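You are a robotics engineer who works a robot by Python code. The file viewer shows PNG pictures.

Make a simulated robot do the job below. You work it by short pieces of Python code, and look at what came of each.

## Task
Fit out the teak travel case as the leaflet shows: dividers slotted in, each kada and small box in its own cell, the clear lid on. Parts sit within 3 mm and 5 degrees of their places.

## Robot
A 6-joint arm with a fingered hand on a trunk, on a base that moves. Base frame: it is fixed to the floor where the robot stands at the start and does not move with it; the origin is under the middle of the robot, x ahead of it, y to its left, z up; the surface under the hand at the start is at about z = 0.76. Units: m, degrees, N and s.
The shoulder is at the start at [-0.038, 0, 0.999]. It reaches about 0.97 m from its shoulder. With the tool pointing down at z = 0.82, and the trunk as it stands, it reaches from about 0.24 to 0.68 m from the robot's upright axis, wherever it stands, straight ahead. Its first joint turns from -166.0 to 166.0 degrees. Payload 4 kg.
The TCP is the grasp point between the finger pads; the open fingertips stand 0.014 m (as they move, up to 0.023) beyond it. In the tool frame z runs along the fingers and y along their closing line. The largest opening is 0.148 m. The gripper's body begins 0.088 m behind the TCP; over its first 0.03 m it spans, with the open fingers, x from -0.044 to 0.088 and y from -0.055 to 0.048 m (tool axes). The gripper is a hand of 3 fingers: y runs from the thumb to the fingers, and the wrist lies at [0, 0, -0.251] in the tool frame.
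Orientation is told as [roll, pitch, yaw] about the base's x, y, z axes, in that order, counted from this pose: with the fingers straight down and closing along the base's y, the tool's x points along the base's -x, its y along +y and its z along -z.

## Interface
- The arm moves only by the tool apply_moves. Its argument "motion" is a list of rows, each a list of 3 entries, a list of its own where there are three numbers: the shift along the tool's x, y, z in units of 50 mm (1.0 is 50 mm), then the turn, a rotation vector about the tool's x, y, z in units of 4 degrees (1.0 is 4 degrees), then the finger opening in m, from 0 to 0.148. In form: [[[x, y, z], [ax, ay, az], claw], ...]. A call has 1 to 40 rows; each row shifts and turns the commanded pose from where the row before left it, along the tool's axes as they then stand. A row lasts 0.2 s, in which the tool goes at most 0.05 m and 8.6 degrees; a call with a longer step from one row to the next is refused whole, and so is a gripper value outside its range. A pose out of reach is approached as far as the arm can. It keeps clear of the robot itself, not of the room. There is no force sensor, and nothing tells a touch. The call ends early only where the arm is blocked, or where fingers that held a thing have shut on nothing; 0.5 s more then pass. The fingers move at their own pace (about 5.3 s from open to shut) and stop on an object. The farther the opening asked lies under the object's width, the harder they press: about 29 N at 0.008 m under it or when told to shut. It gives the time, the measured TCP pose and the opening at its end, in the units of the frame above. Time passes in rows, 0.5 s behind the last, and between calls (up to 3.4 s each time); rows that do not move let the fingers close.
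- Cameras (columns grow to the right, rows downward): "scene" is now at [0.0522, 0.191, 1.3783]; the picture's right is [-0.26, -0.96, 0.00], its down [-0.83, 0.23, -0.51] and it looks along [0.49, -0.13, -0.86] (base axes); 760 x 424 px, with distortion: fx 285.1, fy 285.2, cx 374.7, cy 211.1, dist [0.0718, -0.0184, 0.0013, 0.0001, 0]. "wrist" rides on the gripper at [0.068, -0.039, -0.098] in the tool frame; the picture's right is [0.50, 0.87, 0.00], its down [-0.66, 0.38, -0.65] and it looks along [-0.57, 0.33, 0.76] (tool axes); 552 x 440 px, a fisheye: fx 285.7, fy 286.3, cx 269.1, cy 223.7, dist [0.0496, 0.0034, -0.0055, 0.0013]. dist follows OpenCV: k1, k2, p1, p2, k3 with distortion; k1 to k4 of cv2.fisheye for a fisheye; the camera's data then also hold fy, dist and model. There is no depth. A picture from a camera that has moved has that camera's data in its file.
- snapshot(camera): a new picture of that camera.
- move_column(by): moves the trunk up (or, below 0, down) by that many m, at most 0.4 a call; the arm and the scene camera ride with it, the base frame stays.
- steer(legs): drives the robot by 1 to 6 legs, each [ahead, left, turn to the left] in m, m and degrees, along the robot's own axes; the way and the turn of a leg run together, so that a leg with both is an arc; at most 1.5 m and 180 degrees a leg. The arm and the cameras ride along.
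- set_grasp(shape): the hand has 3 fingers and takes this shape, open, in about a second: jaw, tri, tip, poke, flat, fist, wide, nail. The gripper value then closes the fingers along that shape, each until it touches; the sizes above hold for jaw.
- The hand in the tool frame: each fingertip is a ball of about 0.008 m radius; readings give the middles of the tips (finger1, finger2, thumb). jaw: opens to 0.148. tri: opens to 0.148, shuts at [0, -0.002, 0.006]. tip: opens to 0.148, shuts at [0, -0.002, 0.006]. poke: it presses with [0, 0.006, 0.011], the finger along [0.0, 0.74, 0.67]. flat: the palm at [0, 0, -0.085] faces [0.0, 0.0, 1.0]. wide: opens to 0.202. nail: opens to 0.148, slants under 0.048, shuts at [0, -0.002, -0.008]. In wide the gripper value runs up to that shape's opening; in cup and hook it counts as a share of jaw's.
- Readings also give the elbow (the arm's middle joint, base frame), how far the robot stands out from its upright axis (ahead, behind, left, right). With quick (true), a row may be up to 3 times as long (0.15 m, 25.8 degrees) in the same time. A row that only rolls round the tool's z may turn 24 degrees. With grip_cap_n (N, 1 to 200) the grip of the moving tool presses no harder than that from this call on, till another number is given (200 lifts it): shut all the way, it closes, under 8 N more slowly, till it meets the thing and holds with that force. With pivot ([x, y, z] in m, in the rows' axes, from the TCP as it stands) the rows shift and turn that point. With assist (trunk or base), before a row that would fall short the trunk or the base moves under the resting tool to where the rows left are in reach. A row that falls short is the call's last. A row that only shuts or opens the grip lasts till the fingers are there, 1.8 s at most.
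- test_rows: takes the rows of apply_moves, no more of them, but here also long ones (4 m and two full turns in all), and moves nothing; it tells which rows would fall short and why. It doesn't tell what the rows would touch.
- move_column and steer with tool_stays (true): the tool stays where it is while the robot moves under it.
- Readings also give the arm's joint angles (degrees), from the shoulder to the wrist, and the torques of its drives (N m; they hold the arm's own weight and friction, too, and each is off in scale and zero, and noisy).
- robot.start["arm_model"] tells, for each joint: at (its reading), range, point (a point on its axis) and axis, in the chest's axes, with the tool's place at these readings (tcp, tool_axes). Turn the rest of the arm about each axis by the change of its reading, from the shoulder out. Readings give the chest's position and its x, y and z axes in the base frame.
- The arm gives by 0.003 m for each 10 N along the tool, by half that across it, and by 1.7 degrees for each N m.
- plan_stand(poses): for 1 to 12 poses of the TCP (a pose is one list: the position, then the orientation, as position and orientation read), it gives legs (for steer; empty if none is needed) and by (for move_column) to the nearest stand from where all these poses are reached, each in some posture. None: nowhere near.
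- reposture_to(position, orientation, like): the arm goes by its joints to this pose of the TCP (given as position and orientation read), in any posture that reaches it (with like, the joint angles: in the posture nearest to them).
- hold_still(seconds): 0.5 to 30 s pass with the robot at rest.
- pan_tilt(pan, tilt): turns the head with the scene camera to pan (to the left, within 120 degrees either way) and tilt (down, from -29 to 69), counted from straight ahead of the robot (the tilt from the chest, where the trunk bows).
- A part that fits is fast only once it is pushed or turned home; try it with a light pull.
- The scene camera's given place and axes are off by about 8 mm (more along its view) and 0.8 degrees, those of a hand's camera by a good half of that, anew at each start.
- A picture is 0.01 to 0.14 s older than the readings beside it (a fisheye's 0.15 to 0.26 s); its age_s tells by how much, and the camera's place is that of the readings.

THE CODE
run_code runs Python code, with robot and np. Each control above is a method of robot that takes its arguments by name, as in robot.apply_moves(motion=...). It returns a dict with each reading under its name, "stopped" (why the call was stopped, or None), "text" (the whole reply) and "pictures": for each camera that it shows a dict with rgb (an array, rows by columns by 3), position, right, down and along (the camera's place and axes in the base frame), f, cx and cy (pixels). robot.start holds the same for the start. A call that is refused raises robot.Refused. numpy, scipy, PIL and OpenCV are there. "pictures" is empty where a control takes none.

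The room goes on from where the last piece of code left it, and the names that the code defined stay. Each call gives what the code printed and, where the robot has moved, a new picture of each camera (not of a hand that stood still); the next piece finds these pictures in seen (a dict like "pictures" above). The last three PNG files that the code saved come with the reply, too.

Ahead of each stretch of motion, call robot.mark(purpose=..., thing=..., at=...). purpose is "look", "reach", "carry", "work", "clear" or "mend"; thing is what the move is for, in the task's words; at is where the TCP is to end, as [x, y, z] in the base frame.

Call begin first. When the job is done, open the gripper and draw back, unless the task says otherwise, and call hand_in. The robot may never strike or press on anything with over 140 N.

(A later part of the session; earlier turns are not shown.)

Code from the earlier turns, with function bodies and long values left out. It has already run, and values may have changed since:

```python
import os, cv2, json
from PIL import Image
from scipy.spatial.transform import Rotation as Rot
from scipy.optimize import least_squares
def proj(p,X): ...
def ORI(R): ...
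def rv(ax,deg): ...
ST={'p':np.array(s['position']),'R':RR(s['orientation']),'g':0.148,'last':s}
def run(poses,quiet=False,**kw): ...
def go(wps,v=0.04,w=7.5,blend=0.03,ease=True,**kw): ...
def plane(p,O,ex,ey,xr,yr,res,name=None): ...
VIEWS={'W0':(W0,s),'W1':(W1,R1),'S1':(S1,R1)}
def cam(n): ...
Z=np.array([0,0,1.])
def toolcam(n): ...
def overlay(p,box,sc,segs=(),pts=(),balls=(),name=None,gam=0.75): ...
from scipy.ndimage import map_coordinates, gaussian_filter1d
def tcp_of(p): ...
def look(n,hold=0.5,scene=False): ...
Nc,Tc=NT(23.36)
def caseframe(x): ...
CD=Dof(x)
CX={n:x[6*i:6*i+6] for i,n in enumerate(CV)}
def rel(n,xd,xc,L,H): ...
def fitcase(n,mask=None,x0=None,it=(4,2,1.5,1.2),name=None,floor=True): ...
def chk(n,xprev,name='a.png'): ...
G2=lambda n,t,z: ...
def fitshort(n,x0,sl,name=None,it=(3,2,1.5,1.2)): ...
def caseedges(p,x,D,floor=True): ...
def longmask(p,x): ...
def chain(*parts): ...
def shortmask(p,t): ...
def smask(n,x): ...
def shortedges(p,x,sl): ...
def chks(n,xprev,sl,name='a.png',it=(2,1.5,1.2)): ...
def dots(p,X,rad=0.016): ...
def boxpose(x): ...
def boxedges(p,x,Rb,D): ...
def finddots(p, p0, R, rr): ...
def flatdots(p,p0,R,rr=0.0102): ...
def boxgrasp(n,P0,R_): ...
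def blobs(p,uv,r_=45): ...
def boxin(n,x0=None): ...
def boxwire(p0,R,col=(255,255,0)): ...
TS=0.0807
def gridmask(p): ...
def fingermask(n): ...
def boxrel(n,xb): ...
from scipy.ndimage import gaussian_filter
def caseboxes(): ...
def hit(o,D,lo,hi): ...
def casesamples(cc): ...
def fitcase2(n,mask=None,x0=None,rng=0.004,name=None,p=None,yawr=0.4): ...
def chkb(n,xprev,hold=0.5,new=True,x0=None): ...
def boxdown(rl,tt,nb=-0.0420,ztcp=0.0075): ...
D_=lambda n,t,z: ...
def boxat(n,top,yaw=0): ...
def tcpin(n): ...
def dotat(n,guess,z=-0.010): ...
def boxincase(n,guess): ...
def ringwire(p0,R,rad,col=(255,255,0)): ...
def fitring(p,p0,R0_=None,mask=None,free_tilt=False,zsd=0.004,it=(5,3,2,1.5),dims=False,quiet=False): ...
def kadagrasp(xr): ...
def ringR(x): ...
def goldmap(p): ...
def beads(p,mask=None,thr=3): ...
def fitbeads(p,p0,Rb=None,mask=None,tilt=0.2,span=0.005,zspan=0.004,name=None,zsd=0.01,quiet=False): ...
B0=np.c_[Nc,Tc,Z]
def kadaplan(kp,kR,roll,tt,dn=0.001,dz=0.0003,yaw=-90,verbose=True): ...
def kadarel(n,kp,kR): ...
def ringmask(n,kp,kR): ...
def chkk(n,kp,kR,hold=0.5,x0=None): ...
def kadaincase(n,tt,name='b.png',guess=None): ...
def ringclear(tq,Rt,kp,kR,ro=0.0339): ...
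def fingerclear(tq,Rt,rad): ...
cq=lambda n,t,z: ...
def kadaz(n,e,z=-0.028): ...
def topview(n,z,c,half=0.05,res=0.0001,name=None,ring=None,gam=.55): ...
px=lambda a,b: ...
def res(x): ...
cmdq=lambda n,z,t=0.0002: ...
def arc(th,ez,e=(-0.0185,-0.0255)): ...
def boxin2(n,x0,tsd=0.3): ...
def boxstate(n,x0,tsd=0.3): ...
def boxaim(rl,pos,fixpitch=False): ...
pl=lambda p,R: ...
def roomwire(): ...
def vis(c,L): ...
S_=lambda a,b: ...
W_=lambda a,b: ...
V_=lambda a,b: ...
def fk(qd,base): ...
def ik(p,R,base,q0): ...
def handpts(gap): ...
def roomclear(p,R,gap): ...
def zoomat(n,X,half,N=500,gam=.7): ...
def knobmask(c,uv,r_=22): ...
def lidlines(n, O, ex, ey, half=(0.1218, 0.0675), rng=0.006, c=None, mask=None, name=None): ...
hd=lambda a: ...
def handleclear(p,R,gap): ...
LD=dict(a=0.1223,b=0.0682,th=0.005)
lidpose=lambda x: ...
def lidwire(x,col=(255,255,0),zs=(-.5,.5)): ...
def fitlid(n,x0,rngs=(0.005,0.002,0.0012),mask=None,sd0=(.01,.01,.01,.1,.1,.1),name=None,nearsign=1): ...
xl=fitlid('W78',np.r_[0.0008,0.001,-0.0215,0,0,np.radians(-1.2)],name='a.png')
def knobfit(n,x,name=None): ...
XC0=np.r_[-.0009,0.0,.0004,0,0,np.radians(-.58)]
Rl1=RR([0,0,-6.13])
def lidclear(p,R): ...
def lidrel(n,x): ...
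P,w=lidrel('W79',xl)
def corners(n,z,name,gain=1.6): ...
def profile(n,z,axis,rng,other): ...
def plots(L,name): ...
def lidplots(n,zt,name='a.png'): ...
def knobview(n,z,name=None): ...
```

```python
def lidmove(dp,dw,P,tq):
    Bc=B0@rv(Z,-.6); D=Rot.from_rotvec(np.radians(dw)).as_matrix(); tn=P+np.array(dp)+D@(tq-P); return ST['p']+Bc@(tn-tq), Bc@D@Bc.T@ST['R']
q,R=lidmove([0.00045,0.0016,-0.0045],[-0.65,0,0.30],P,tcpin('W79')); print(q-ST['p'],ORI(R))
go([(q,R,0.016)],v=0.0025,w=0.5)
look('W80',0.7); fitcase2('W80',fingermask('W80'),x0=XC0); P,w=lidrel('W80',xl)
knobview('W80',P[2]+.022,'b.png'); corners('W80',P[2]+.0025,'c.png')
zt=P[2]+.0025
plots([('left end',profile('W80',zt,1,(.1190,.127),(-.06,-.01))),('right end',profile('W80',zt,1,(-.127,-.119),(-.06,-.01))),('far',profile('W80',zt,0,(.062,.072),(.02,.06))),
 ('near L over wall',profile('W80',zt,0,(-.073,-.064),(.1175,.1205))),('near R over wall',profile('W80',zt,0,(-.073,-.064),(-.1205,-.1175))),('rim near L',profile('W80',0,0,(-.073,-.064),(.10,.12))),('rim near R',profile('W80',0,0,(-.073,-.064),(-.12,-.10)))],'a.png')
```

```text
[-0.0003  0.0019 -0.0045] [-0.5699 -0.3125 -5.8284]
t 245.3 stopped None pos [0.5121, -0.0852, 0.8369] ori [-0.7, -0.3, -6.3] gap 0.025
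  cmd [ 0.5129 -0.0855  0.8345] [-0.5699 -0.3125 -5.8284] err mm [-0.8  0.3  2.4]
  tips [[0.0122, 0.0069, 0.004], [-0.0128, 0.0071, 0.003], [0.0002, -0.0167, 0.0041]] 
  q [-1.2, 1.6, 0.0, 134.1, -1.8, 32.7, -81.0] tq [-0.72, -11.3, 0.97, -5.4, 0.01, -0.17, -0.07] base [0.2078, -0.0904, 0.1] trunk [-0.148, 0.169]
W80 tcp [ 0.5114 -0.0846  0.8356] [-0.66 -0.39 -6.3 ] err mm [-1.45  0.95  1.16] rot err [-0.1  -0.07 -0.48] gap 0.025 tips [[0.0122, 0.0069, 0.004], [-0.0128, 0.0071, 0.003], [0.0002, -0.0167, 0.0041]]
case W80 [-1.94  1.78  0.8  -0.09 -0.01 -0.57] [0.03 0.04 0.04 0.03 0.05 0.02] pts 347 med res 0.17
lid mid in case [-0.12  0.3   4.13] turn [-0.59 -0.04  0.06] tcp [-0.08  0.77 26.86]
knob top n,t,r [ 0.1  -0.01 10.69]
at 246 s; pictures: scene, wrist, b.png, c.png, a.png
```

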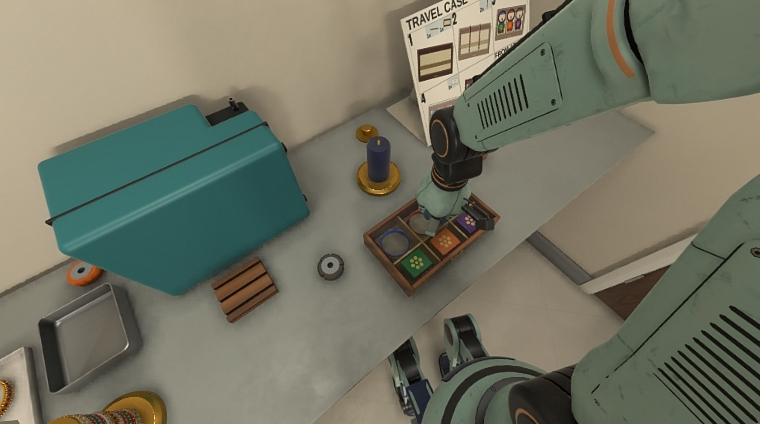

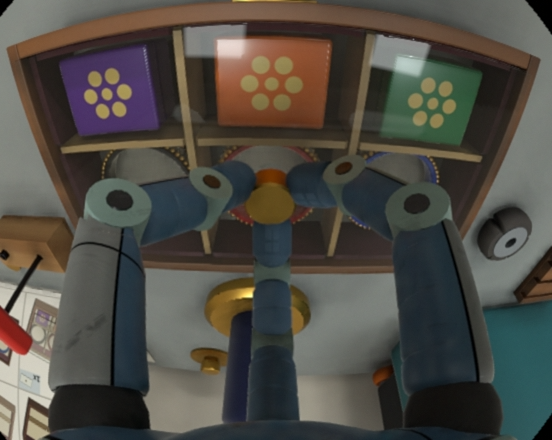

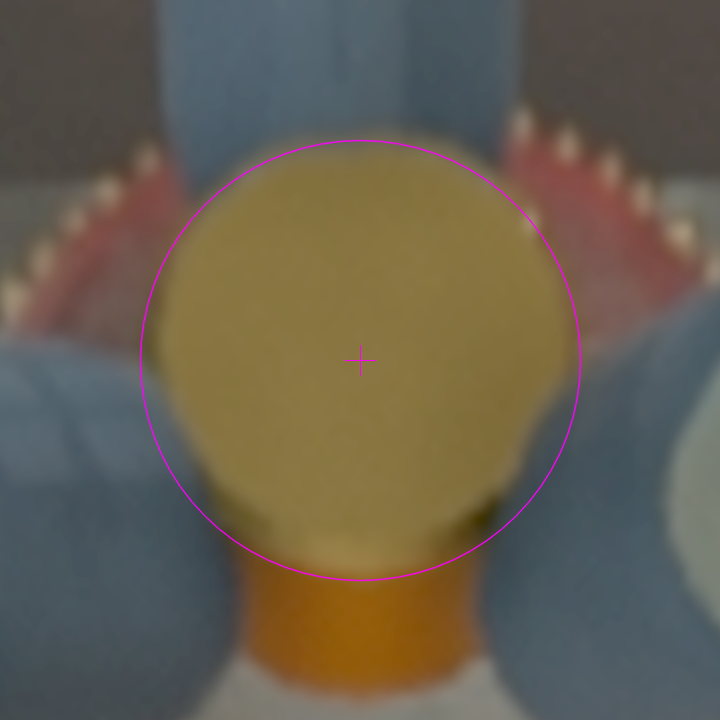

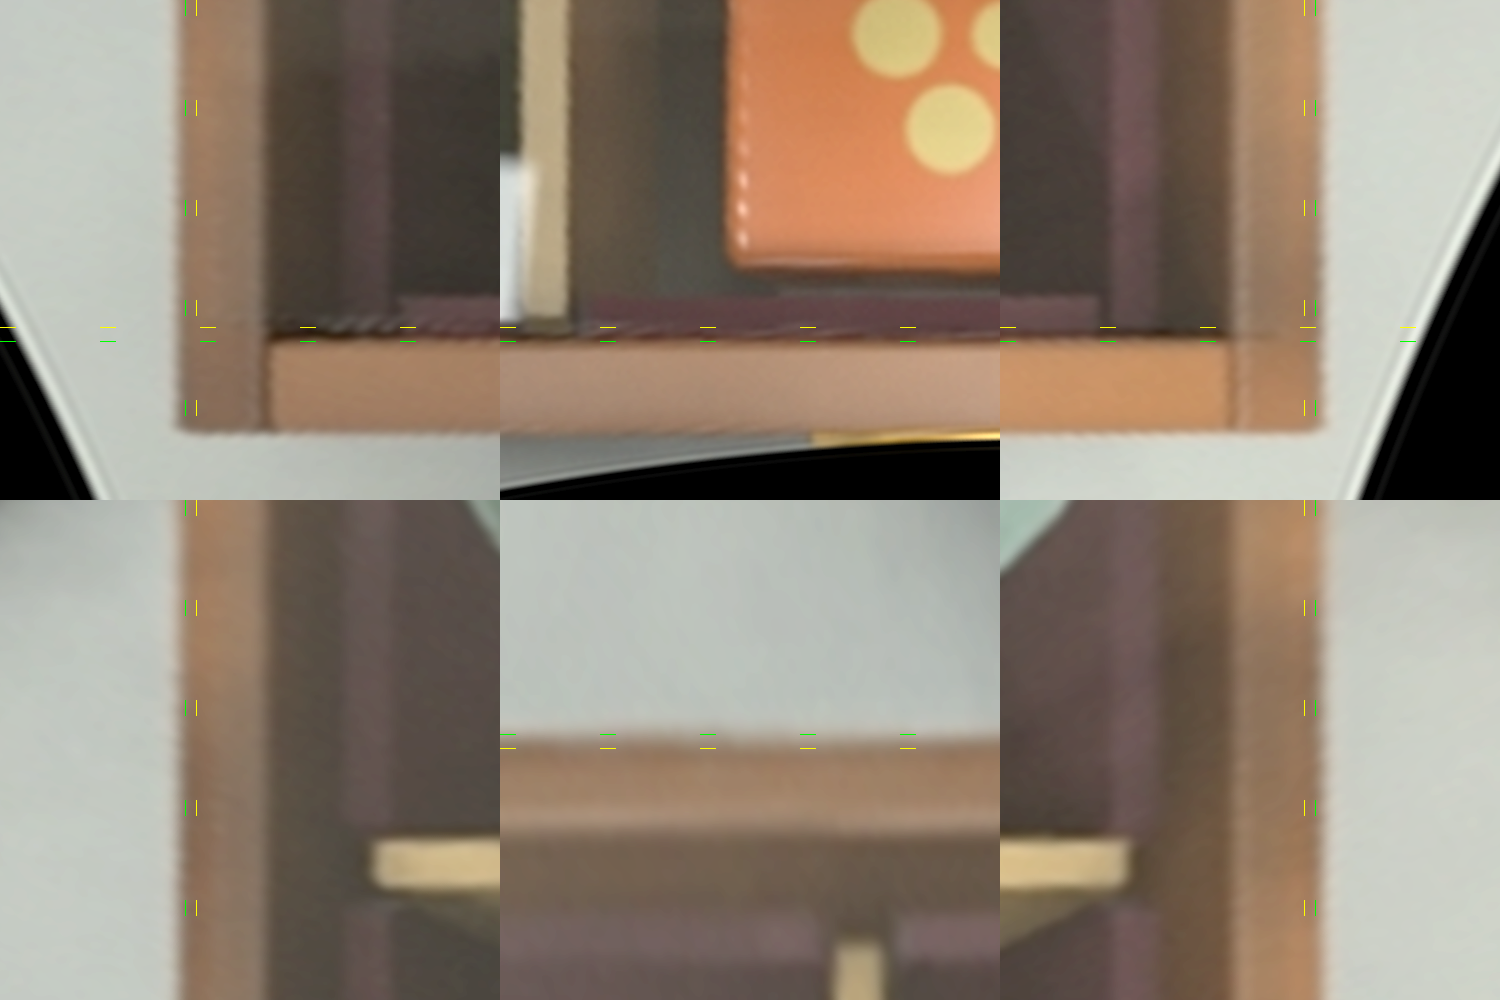

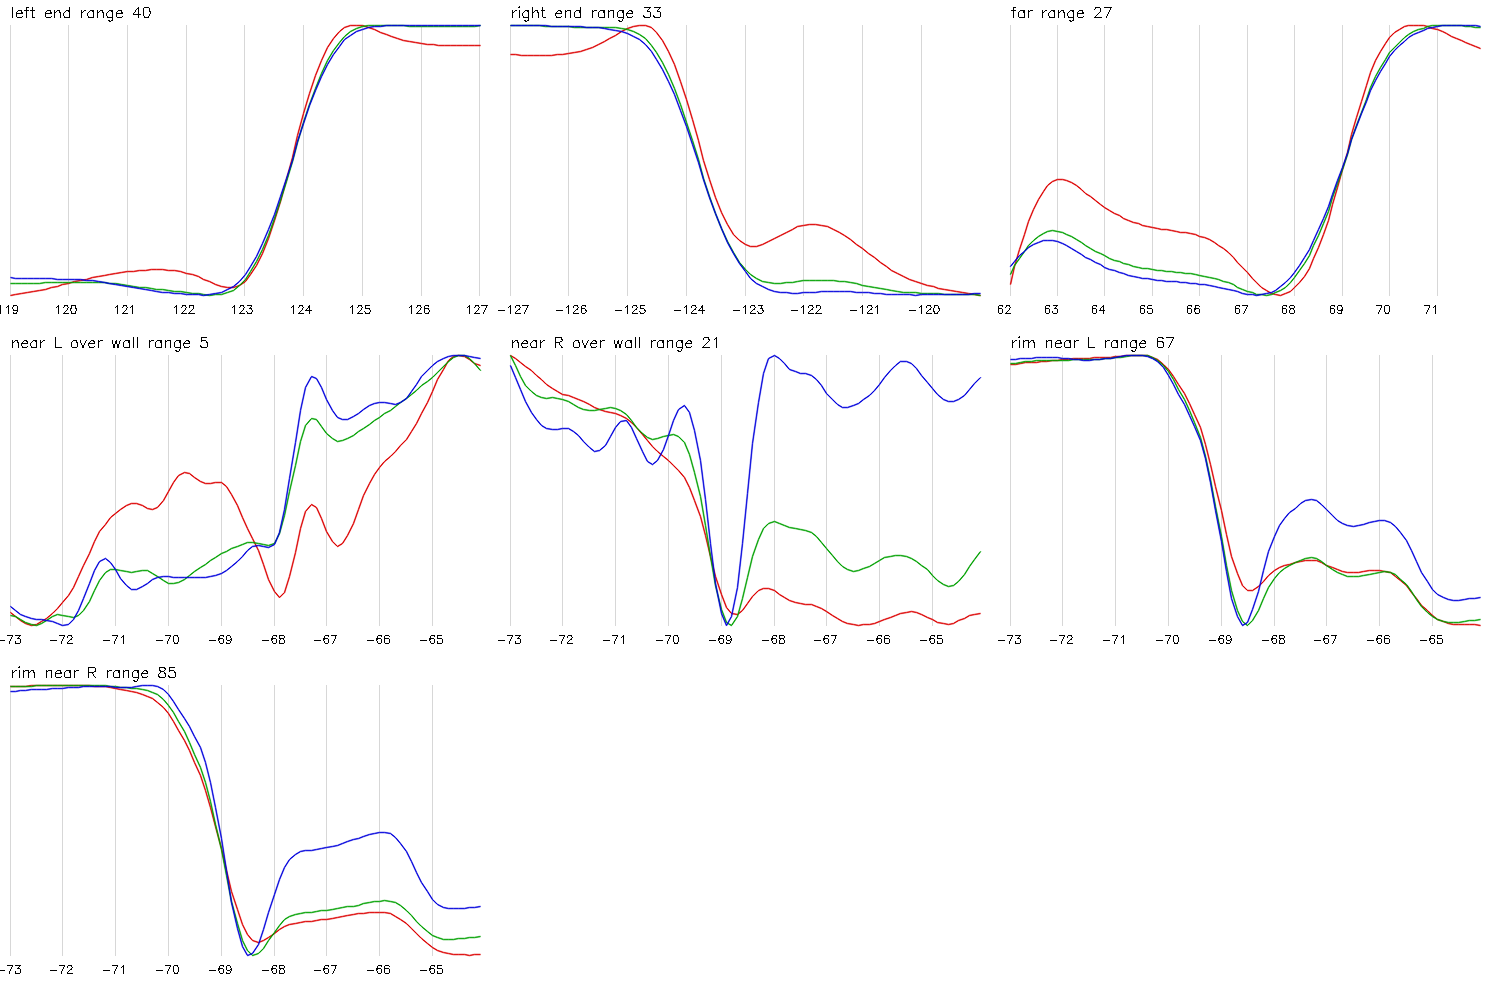

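```python
tq=tcpin('W80'); q1,R=lidmove([0.00055,0.0002,-0.0005],[0,0,0.32],P,tq); q,R=lidmove([0.00055,0.0002,-0.004],[0,0,0.32],P,tq)
run([(q1,R,0.016),(q1-0.0006*Z,R,0.016),((q1+q)/2,R,0.016),(q,R,0.016)])
look('W81',0.6); fitcase2('W81',fingermask('W81'),x0=XC0); P,w=lidrel('W81',xl)
knobview('W81',P[2]+.022,'b.png'); corners('W81',P[2]+.0025,'c.png',gain=2.2)
Image.fromarray(np.vstack([overlay(toolcam(n),(170,10,450,90),5,gam=.6) for n in('W79','W80','W81')])).save('a.png')
```

```text
t 247.0 stopped None pos [0.512, -0.0866, 0.8323] ori [-0.8, -0.3, -5.8] gap 0.025
  cmd [ 0.5133 -0.0852  0.8305] [-0.5699 -0.3125 -5.5084] err mm [-1.3 -1.4  1.8]
  tips [[0.0122, 0.0069, 0.004], [-0.0128, 0.0071, 0.003], [0.0002, -0.0167, 0.0041]] 
  q [-1.3, 2.1, 0.0, 134.2, -1.8, 32.1, -81.4] tq [-0.47, -11.69, 0.94, -5.38, 0.0, -0.11, -0.06] base [0.2078, -0.0904, 0.1] trunk [-0.148, 0.169]
W81 tcp [ 0.5132 -0.084   0.8308] [-0.71 -0.26 -5.76] err mm [-0.11  1.18  0.37] rot err [-0.14  0.07 -0.25] gap 0.025 tips [[0.0122, 0.0069, 0.004], [-0.0128, 0.0071, 0.003], [0.0002, -0.0167, 0.0041]]
case W81 [-0.84  1.26 -0.6  -0.07  0.17 -0.52] [0.03 0.04 0.04 0.03 0.05 0.02] pts 341 med res 0.08
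lid mid in case [0.6  0.72 0.74] turn [-0.58 -0.08  0.56] tcp [ 0.61  1.18 23.47]
knob top n,t,r [ 0.14  0.02 10.7 ]
at 248 s; pictures: scene, wrist, b.png, c.png, a.png
```

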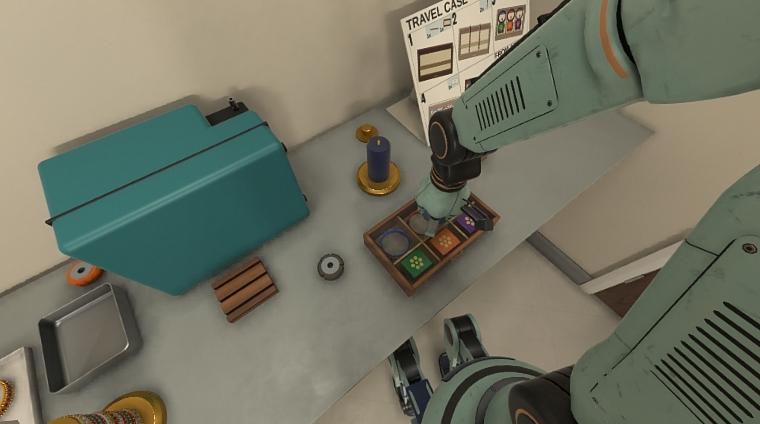

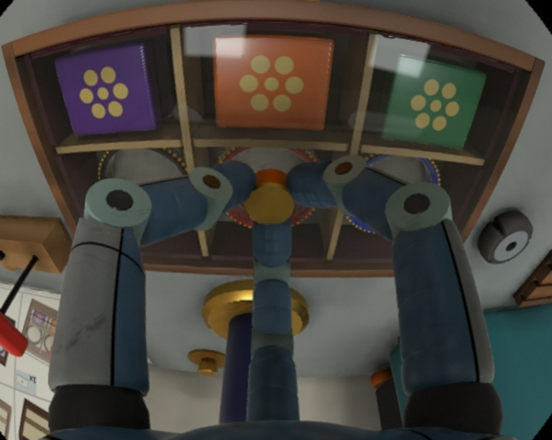

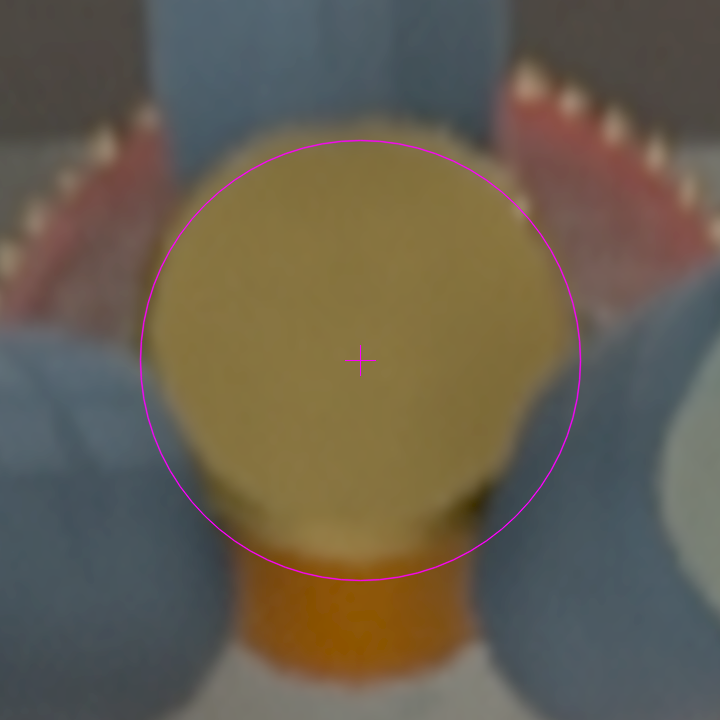

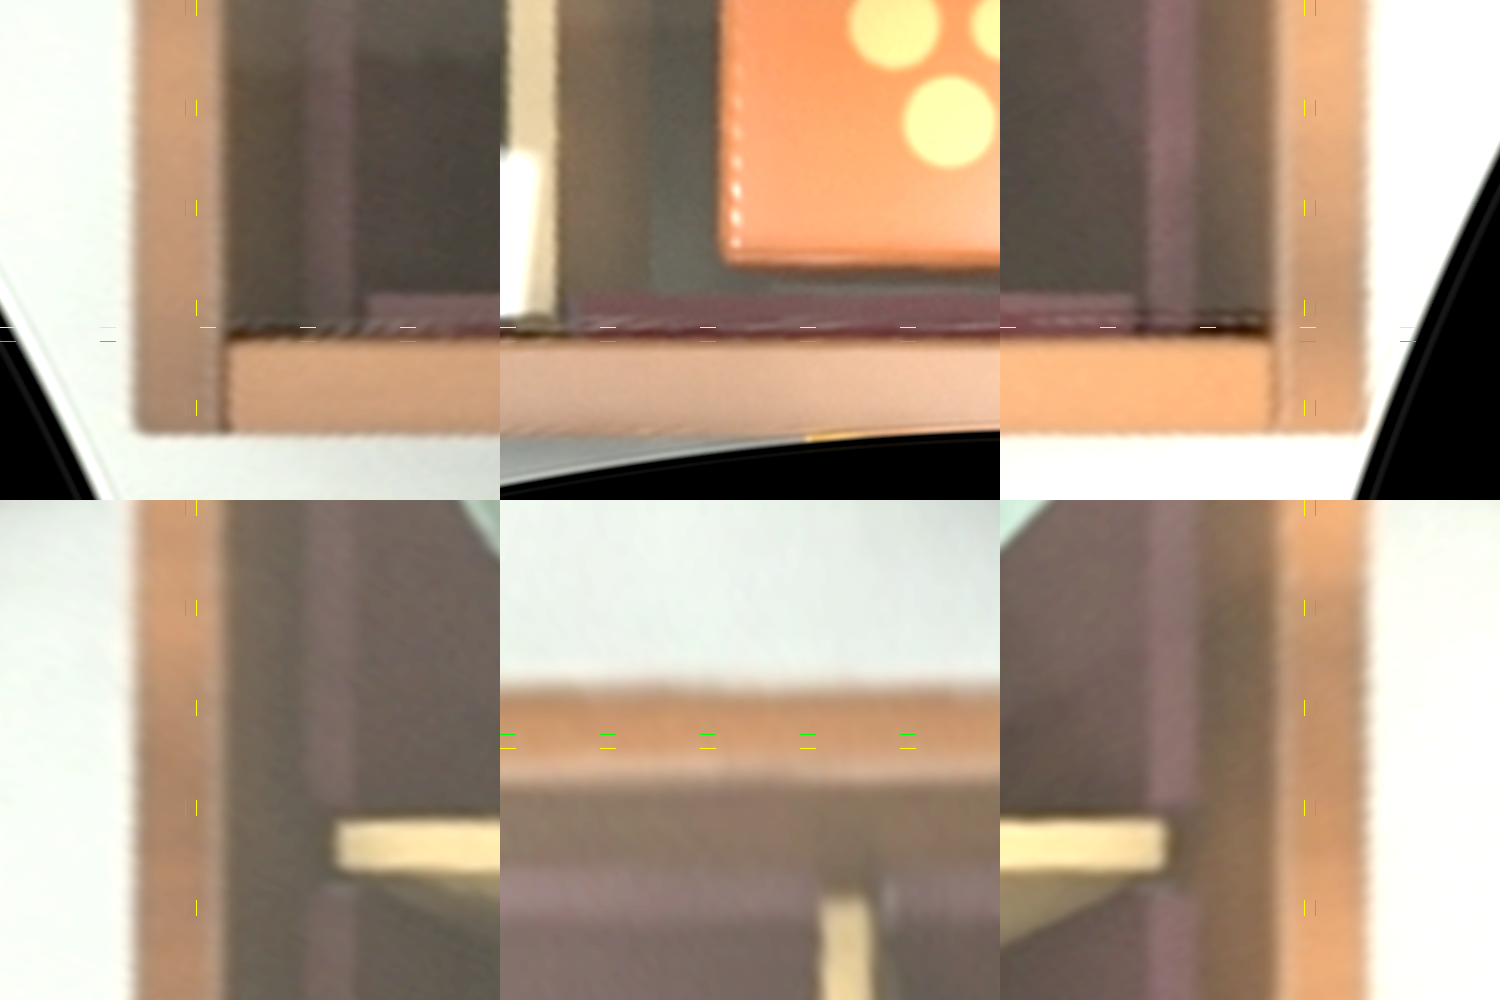

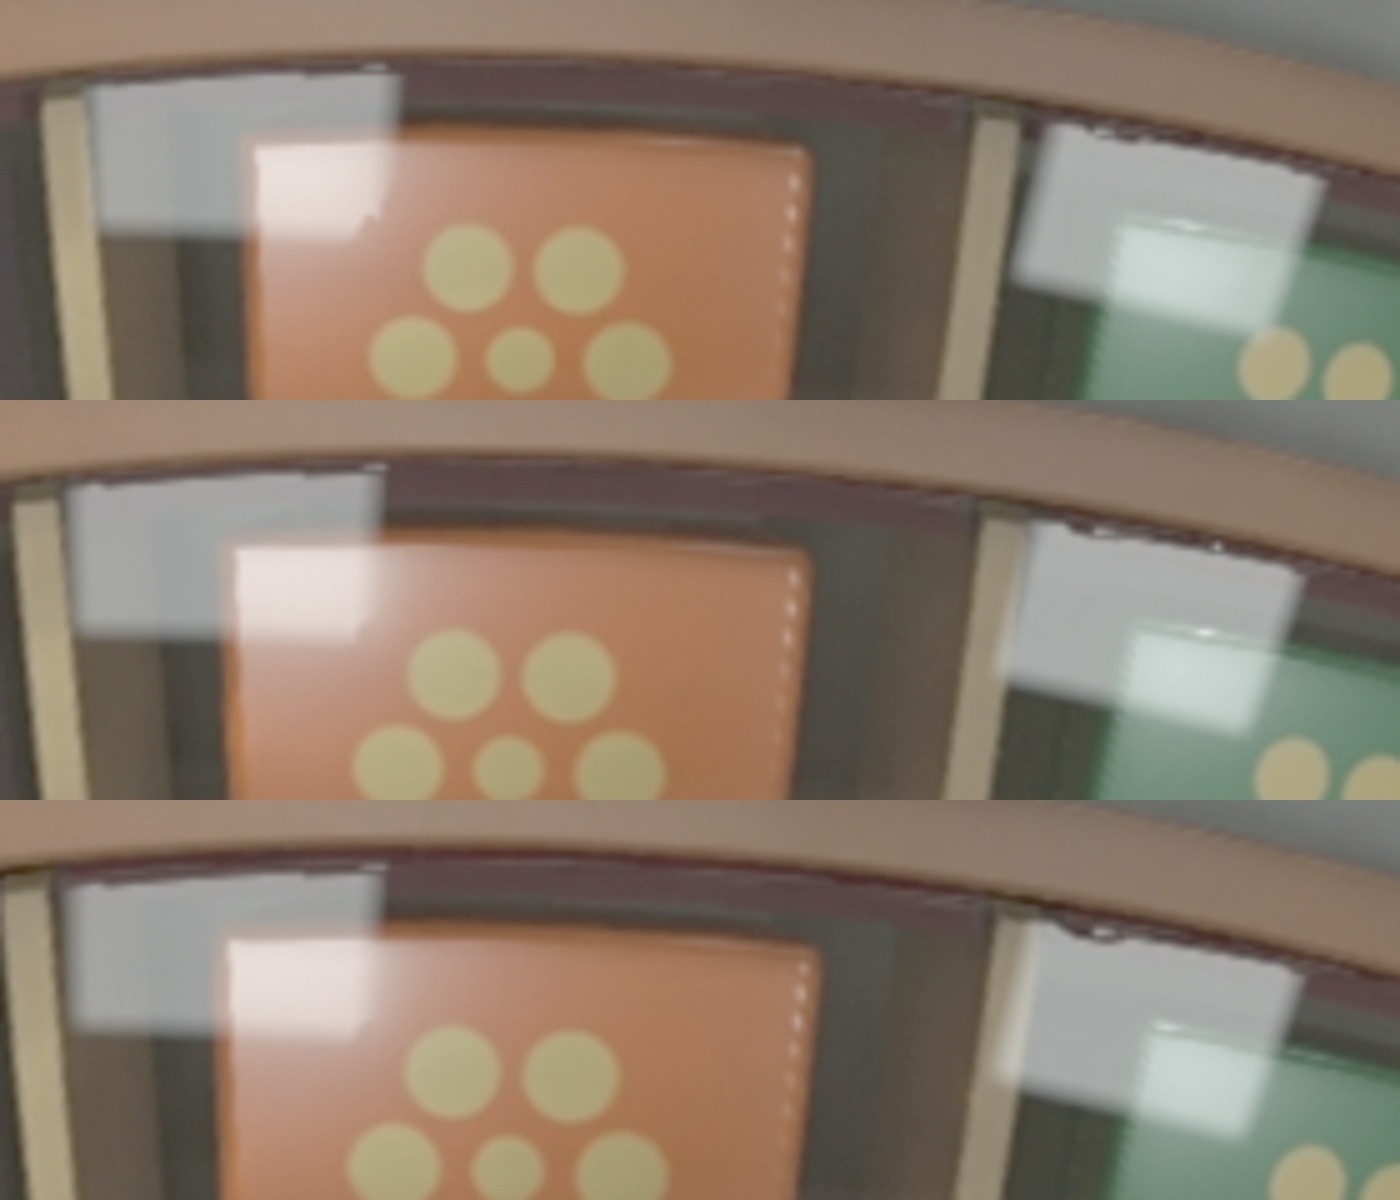

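```python
q=ST['p']-0.0056*Z-0.0001*Nc
go([(q,R,0.016)],v=0.002)
look('W82',0.6); fitcase2('W82',fingermask('W82'),x0=XC0); P,w=lidrel('W82',xl)
Image.fromarray(np.vstack([overlay(toolcam(n),(170,10,450,90),5,gam=.6) for n in('W81','W82')])).save('a.png')
Image.fromarray(np.hstack([overlay(toolcam(n),(220,145,325,240),7,gam=.6) for n in('W81','W82')])).save('b.png')
```

```text
t 248.7 stopped None pos [0.5131, -0.0849, 0.828] ori [-0.8, -0.3, -5.8] gap 0.025
  cmd [ 0.5132 -0.0852  0.8249] [-0.5699 -0.3125 -5.5084] err mm [-0.1  0.3  3.1]
  tips [[0.0122, 0.0069, 0.004], [-0.0124, 0.0065, 0.0028], [0.0002, -0.0167, 0.0041]] 
  q [-1.3, 2.7, 0.0, 134.4, -1.9, 31.3, -81.3] tq [-0.3, -11.48, 1.15, -5.15, 0.04, 0.08, -0.14] base [0.2078, -0.0904, 0.1] trunk [-0.148, 0.169]
W82 tcp [ 0.512  -0.0834  0.8273] [-0.69 -0.22 -5.82] err mm [-1.25  1.79  2.44] rot err [-0.11  0.11 -0.31] gap 0.025 tips [[0.0122, 0.0069, 0.004], [-0.0124, 0.0065, 0.0028], [0.0002, -0.0167, 0.0041]]
case W82 [-1.8   2.37  0.29 -0.04  0.18 -0.54] [0.03 0.03 0.04 0.03 0.05 0.02] pts 339 med res 0.17
lid mid in case [ 0.66  0.64 -3.68] turn [-0.57 -0.06  0.52] tcp [ 0.68  1.1  19.05]
at 249 s; pictures: scene, wrist, a.png, b.png
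```

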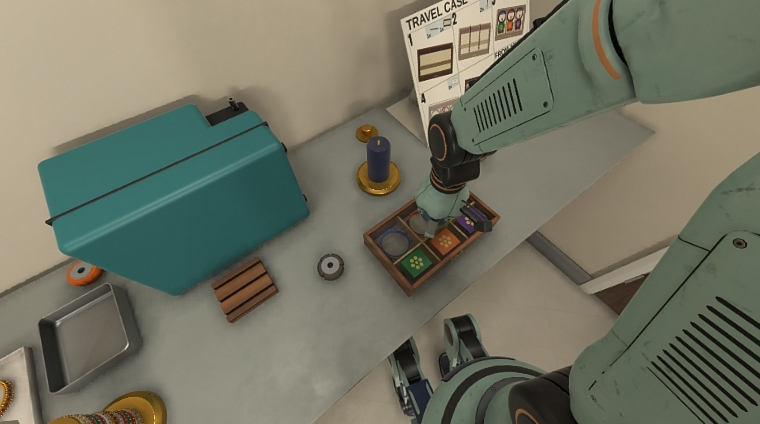

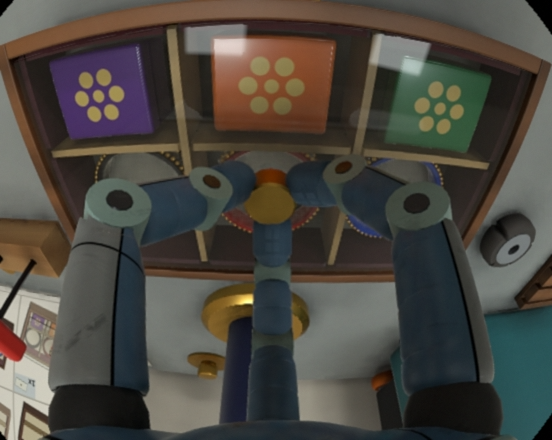

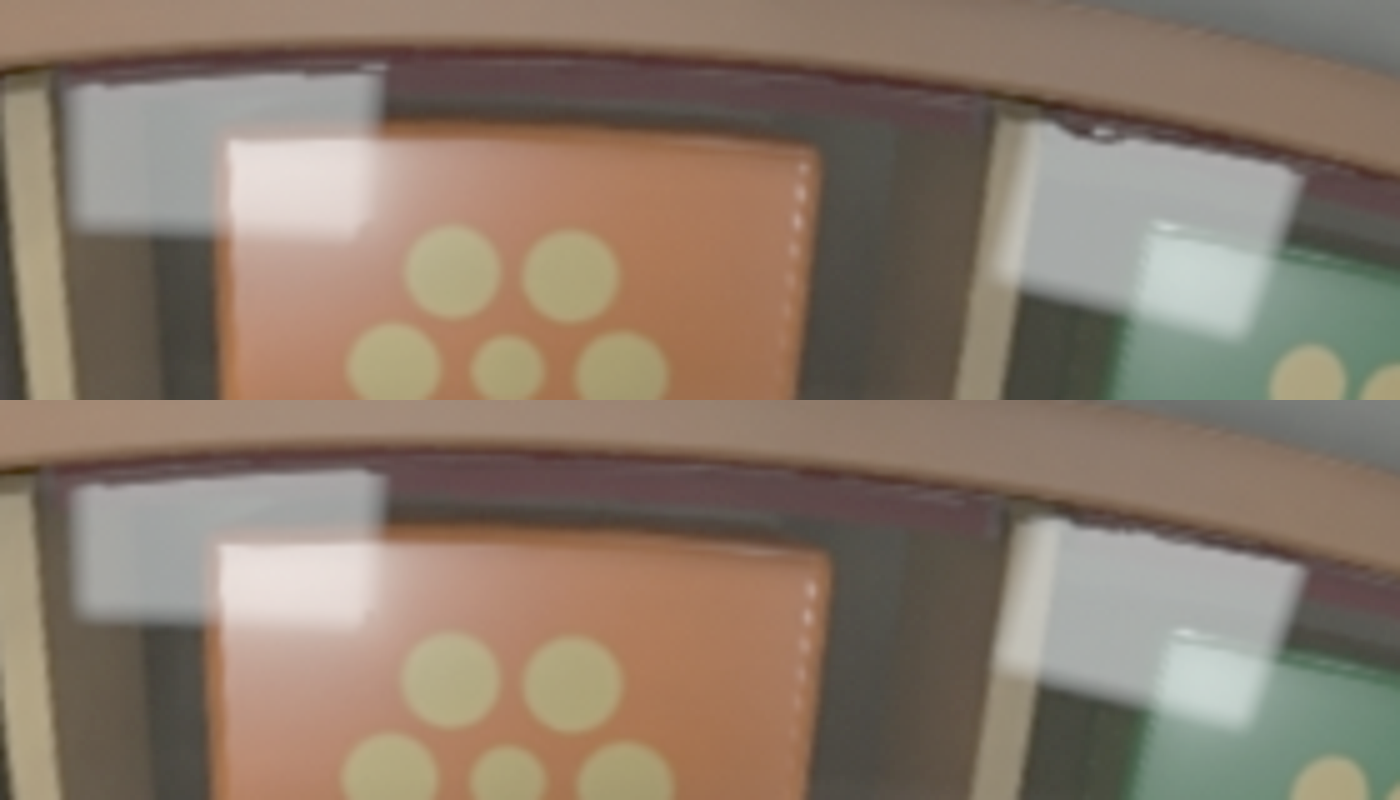

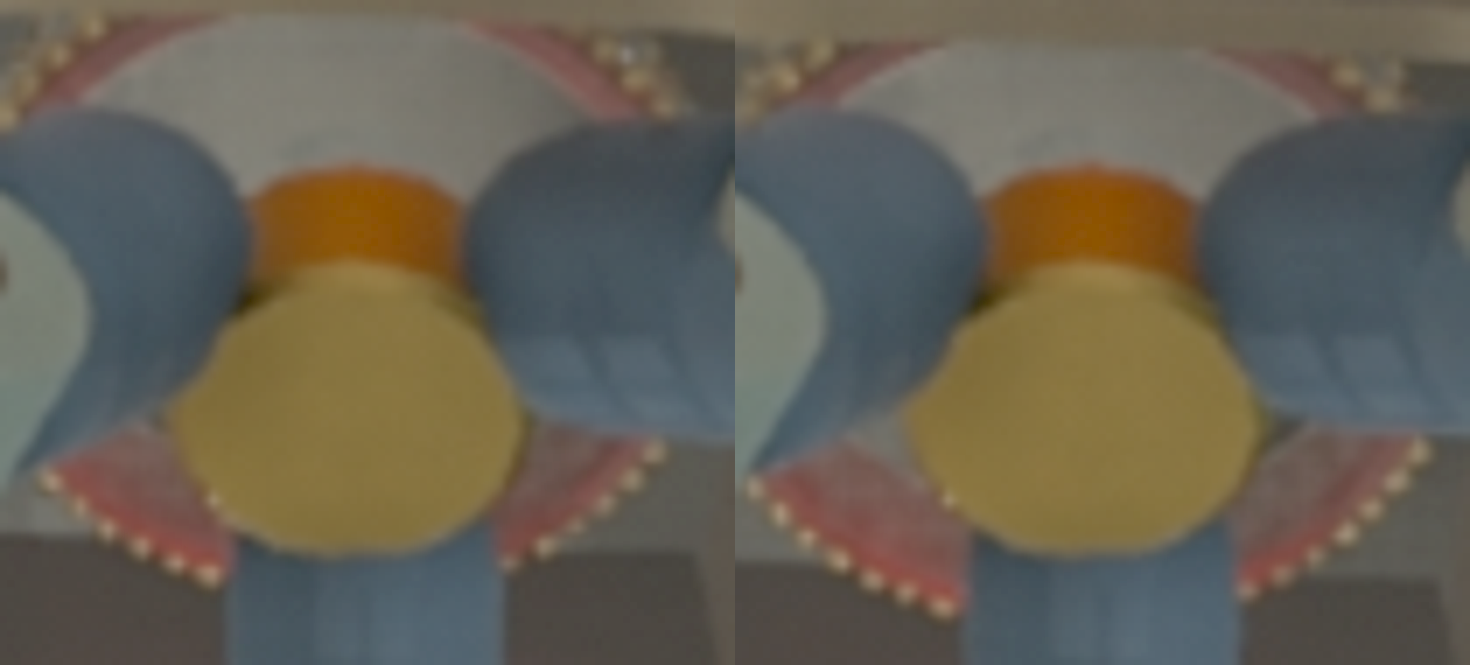

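```python
p0=ST['p'].copy(); q=p0-0.0025*Z
robot.mark(purpose='work',thing='clear lid',at=list(map(float,q)))
run([((p0+q)/2,R,0.016),(q,R,0.016)])
look('W83',0.5); fitcase2('W83',fingermask('W83'),x0=XC0); P,w=lidrel('W83',xl)
Image.fromarray(np.vstack([overlay(toolcam(n),(170,10,450,90),5,gam=.6) for n in('W82','W83')])).save('a.png')
```

```text
t 249.9 stopped None pos [0.514, -0.0849, 0.8272] ori [-0.7, -0.3, -5.8] gap 0.025
  cmd [ 0.5132 -0.0852  0.8224] [-0.5699 -0.3125 -5.5084] err mm [0.8 0.3 4.8]
  tips [[0.0122, 0.0069, 0.004], [-0.0124, 0.0065, 0.0028], [0.0002, -0.0167, 0.0041]] 
  q [-1.3, 2.9, 0.0, 134.4, -1.9, 31.2, -81.3] tq [-0.56, -7.56, 0.87, -2.69, 0.01, -0.32, -0.06] base [0.2078, -0.0904, 0.1] trunk [-0.148, 0.169]
W83 tcp [ 0.512  -0.0834  0.8269] [-0.7  -0.28 -5.84] err mm [-1.24  1.83  4.5 ] rot err [-0.13  0.04 -0.33] gap 0.025 tips [[0.0122, 0.0069, 0.004], [-0.0124, 0.0065, 0.0028], [0.0002, -0.0167, 0.0041]]
case W83 [-1.81  2.43  0.35 -0.04  0.18 -0.53] [0.03 0.03 0.04 0.03 0.05 0.02] pts 336 med res 0.16
lid mid in case [ 0.72  0.59 -4.17] turn [-0.61 -0.11  0.5 ] tcp [ 0.72  1.07 18.55]
at 250 s; pictures: scene, wrist, a.png
```

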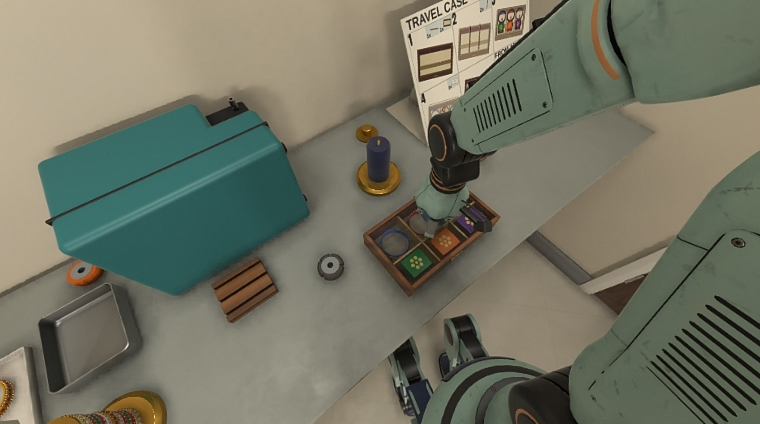

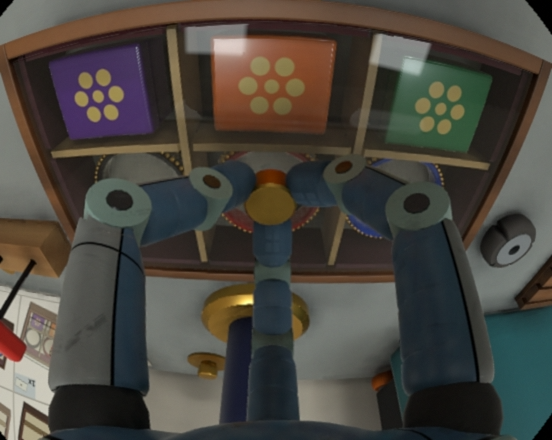

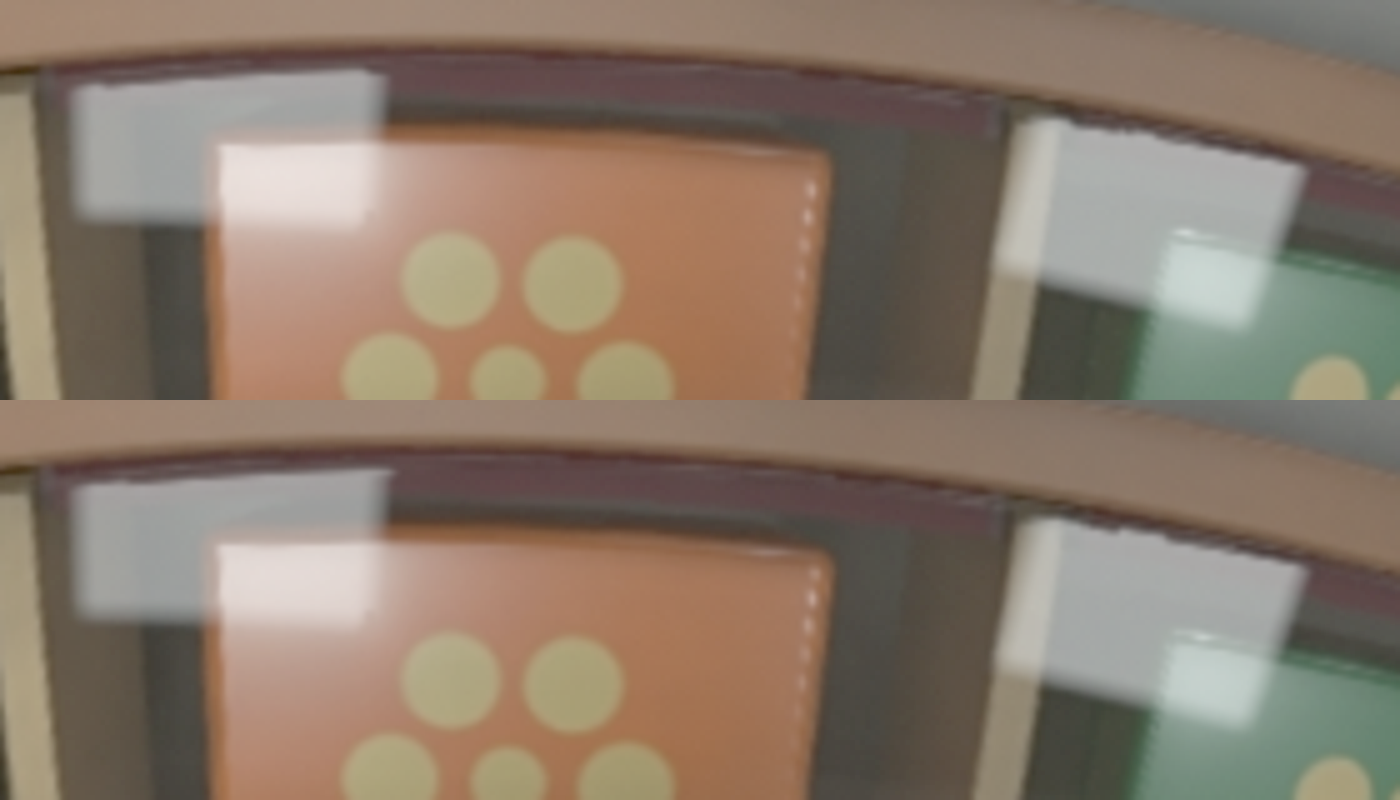

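```python
qa=p0+0.0005*Z; qe=p0+np.array([-0.005,0,0.15])
robot.mark(purpose='clear',thing='clear lid',at=list(map(float,qe)))
r=run([(qa,R,0.016),(qa,R,0.046)])
if r['finger_gap']>0.038:
    go([(qa+0.03*Z,R,0.06),(qe,Rl1,0.10)],v=0.025,blend=0.015)
    look('W84',1.0,scene=True); fitcase2('W84',fingermask('W84'),x0=XC0)
    s=cam('S84'); xs=fitcase2('S84',x0=CX['S77'],p=s); O,B=caseframe(xs)
    Image.fromarray((255*(plane(s,O-0.010*Z,-B[:,1],B[:,0],(-.14,.14),(-.085,.085),0.0002)/255.)**.7).astype(np.uint8)).save('a.png')
    O,B=caseframe(CX['W84']); Image.fromarray((255*(plane(cam('W84'),O-0.0013*Z,-B[:,1],B[:,0],(-.14,.14),(-.085,.085),0.0002)/255.)**.6).astype(np.uint8)).save('b.png')
    overlay(s,(410,0,540,150),8,name='c.png')
```

```text
t 252.1 stopped None pos [0.5132, -0.0851, 0.827] ori [-0.7, -0.4, -5.7] gap 0.0476
  cmd [ 0.5132 -0.0852  0.8254] [-0.5699 -0.3125 -5.5084] err mm [-0.   0.1  1.6]
  tips [[0.0265, 0.0149, 0.0053], [-0.0263, 0.0156, 0.0058], [-0.0005, -0.0312, 0.0065]] 
  q [-1.3, 2.9, 0.0, 134.4, -1.9, 31.1, -81.3] tq [-0.6, -11.13, 0.94, -4.83, 0.06, -0.06, -0.08] base [0.2078, -0.0904, 0.1] trunk [-0.148, 0.169]
t 254.0 stopped None pos [0.508, -0.085, 0.9755] ori [-0.1, -0.4, -6.3] gap 0.0975
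  cmd [ 0.5082 -0.0852  0.9749] [ 0.    0.   -6.13] err mm [-0.2  0.2  0.6]
  tips [[0.0504, 0.0294, 0.0059], [-0.0506, 0.0284, 0.0055], [-0.0009, -0.0583, 0.0055]] 
  q [-1.0, -13.9, 0.0, 124.1, -0.4, 58.3, -82.4] tq [-0.1, -7.8, 0.87, -6.69, 0.12, 0.01, -0.11] base [0.2078, -0.0904, 0.1] trunk [-0.148, 0.169]
W84 tcp [ 0.508  -0.0835  0.9757] [-0.1  -0.29 -6.31] err mm [-0.25  1.65  0.82] rot err [-0.13 -0.28 -0.18] gap 0.0984 tips [[0.0504, 0.0294, 0.0059], [-0.0506, 0.0284, 0.0055], [-0.0009, -0.0583, 0.0055]]
case W84 [-0.84  0.39  1.24 -0.07  0.02 -0.5 ] [0.05 0.06 0.13 0.08 0.08 0.04] pts 462 med res 0.18
case S84 [-2.73  1.47  2.52 -0.16 -0.09 -0.5 ] [0.23 0.36 0.75 0.12 0.1  0.09] pts 445 med res 0.21
at 255 s; pictures: scene, wrist, a.png, b.png, c.png
```

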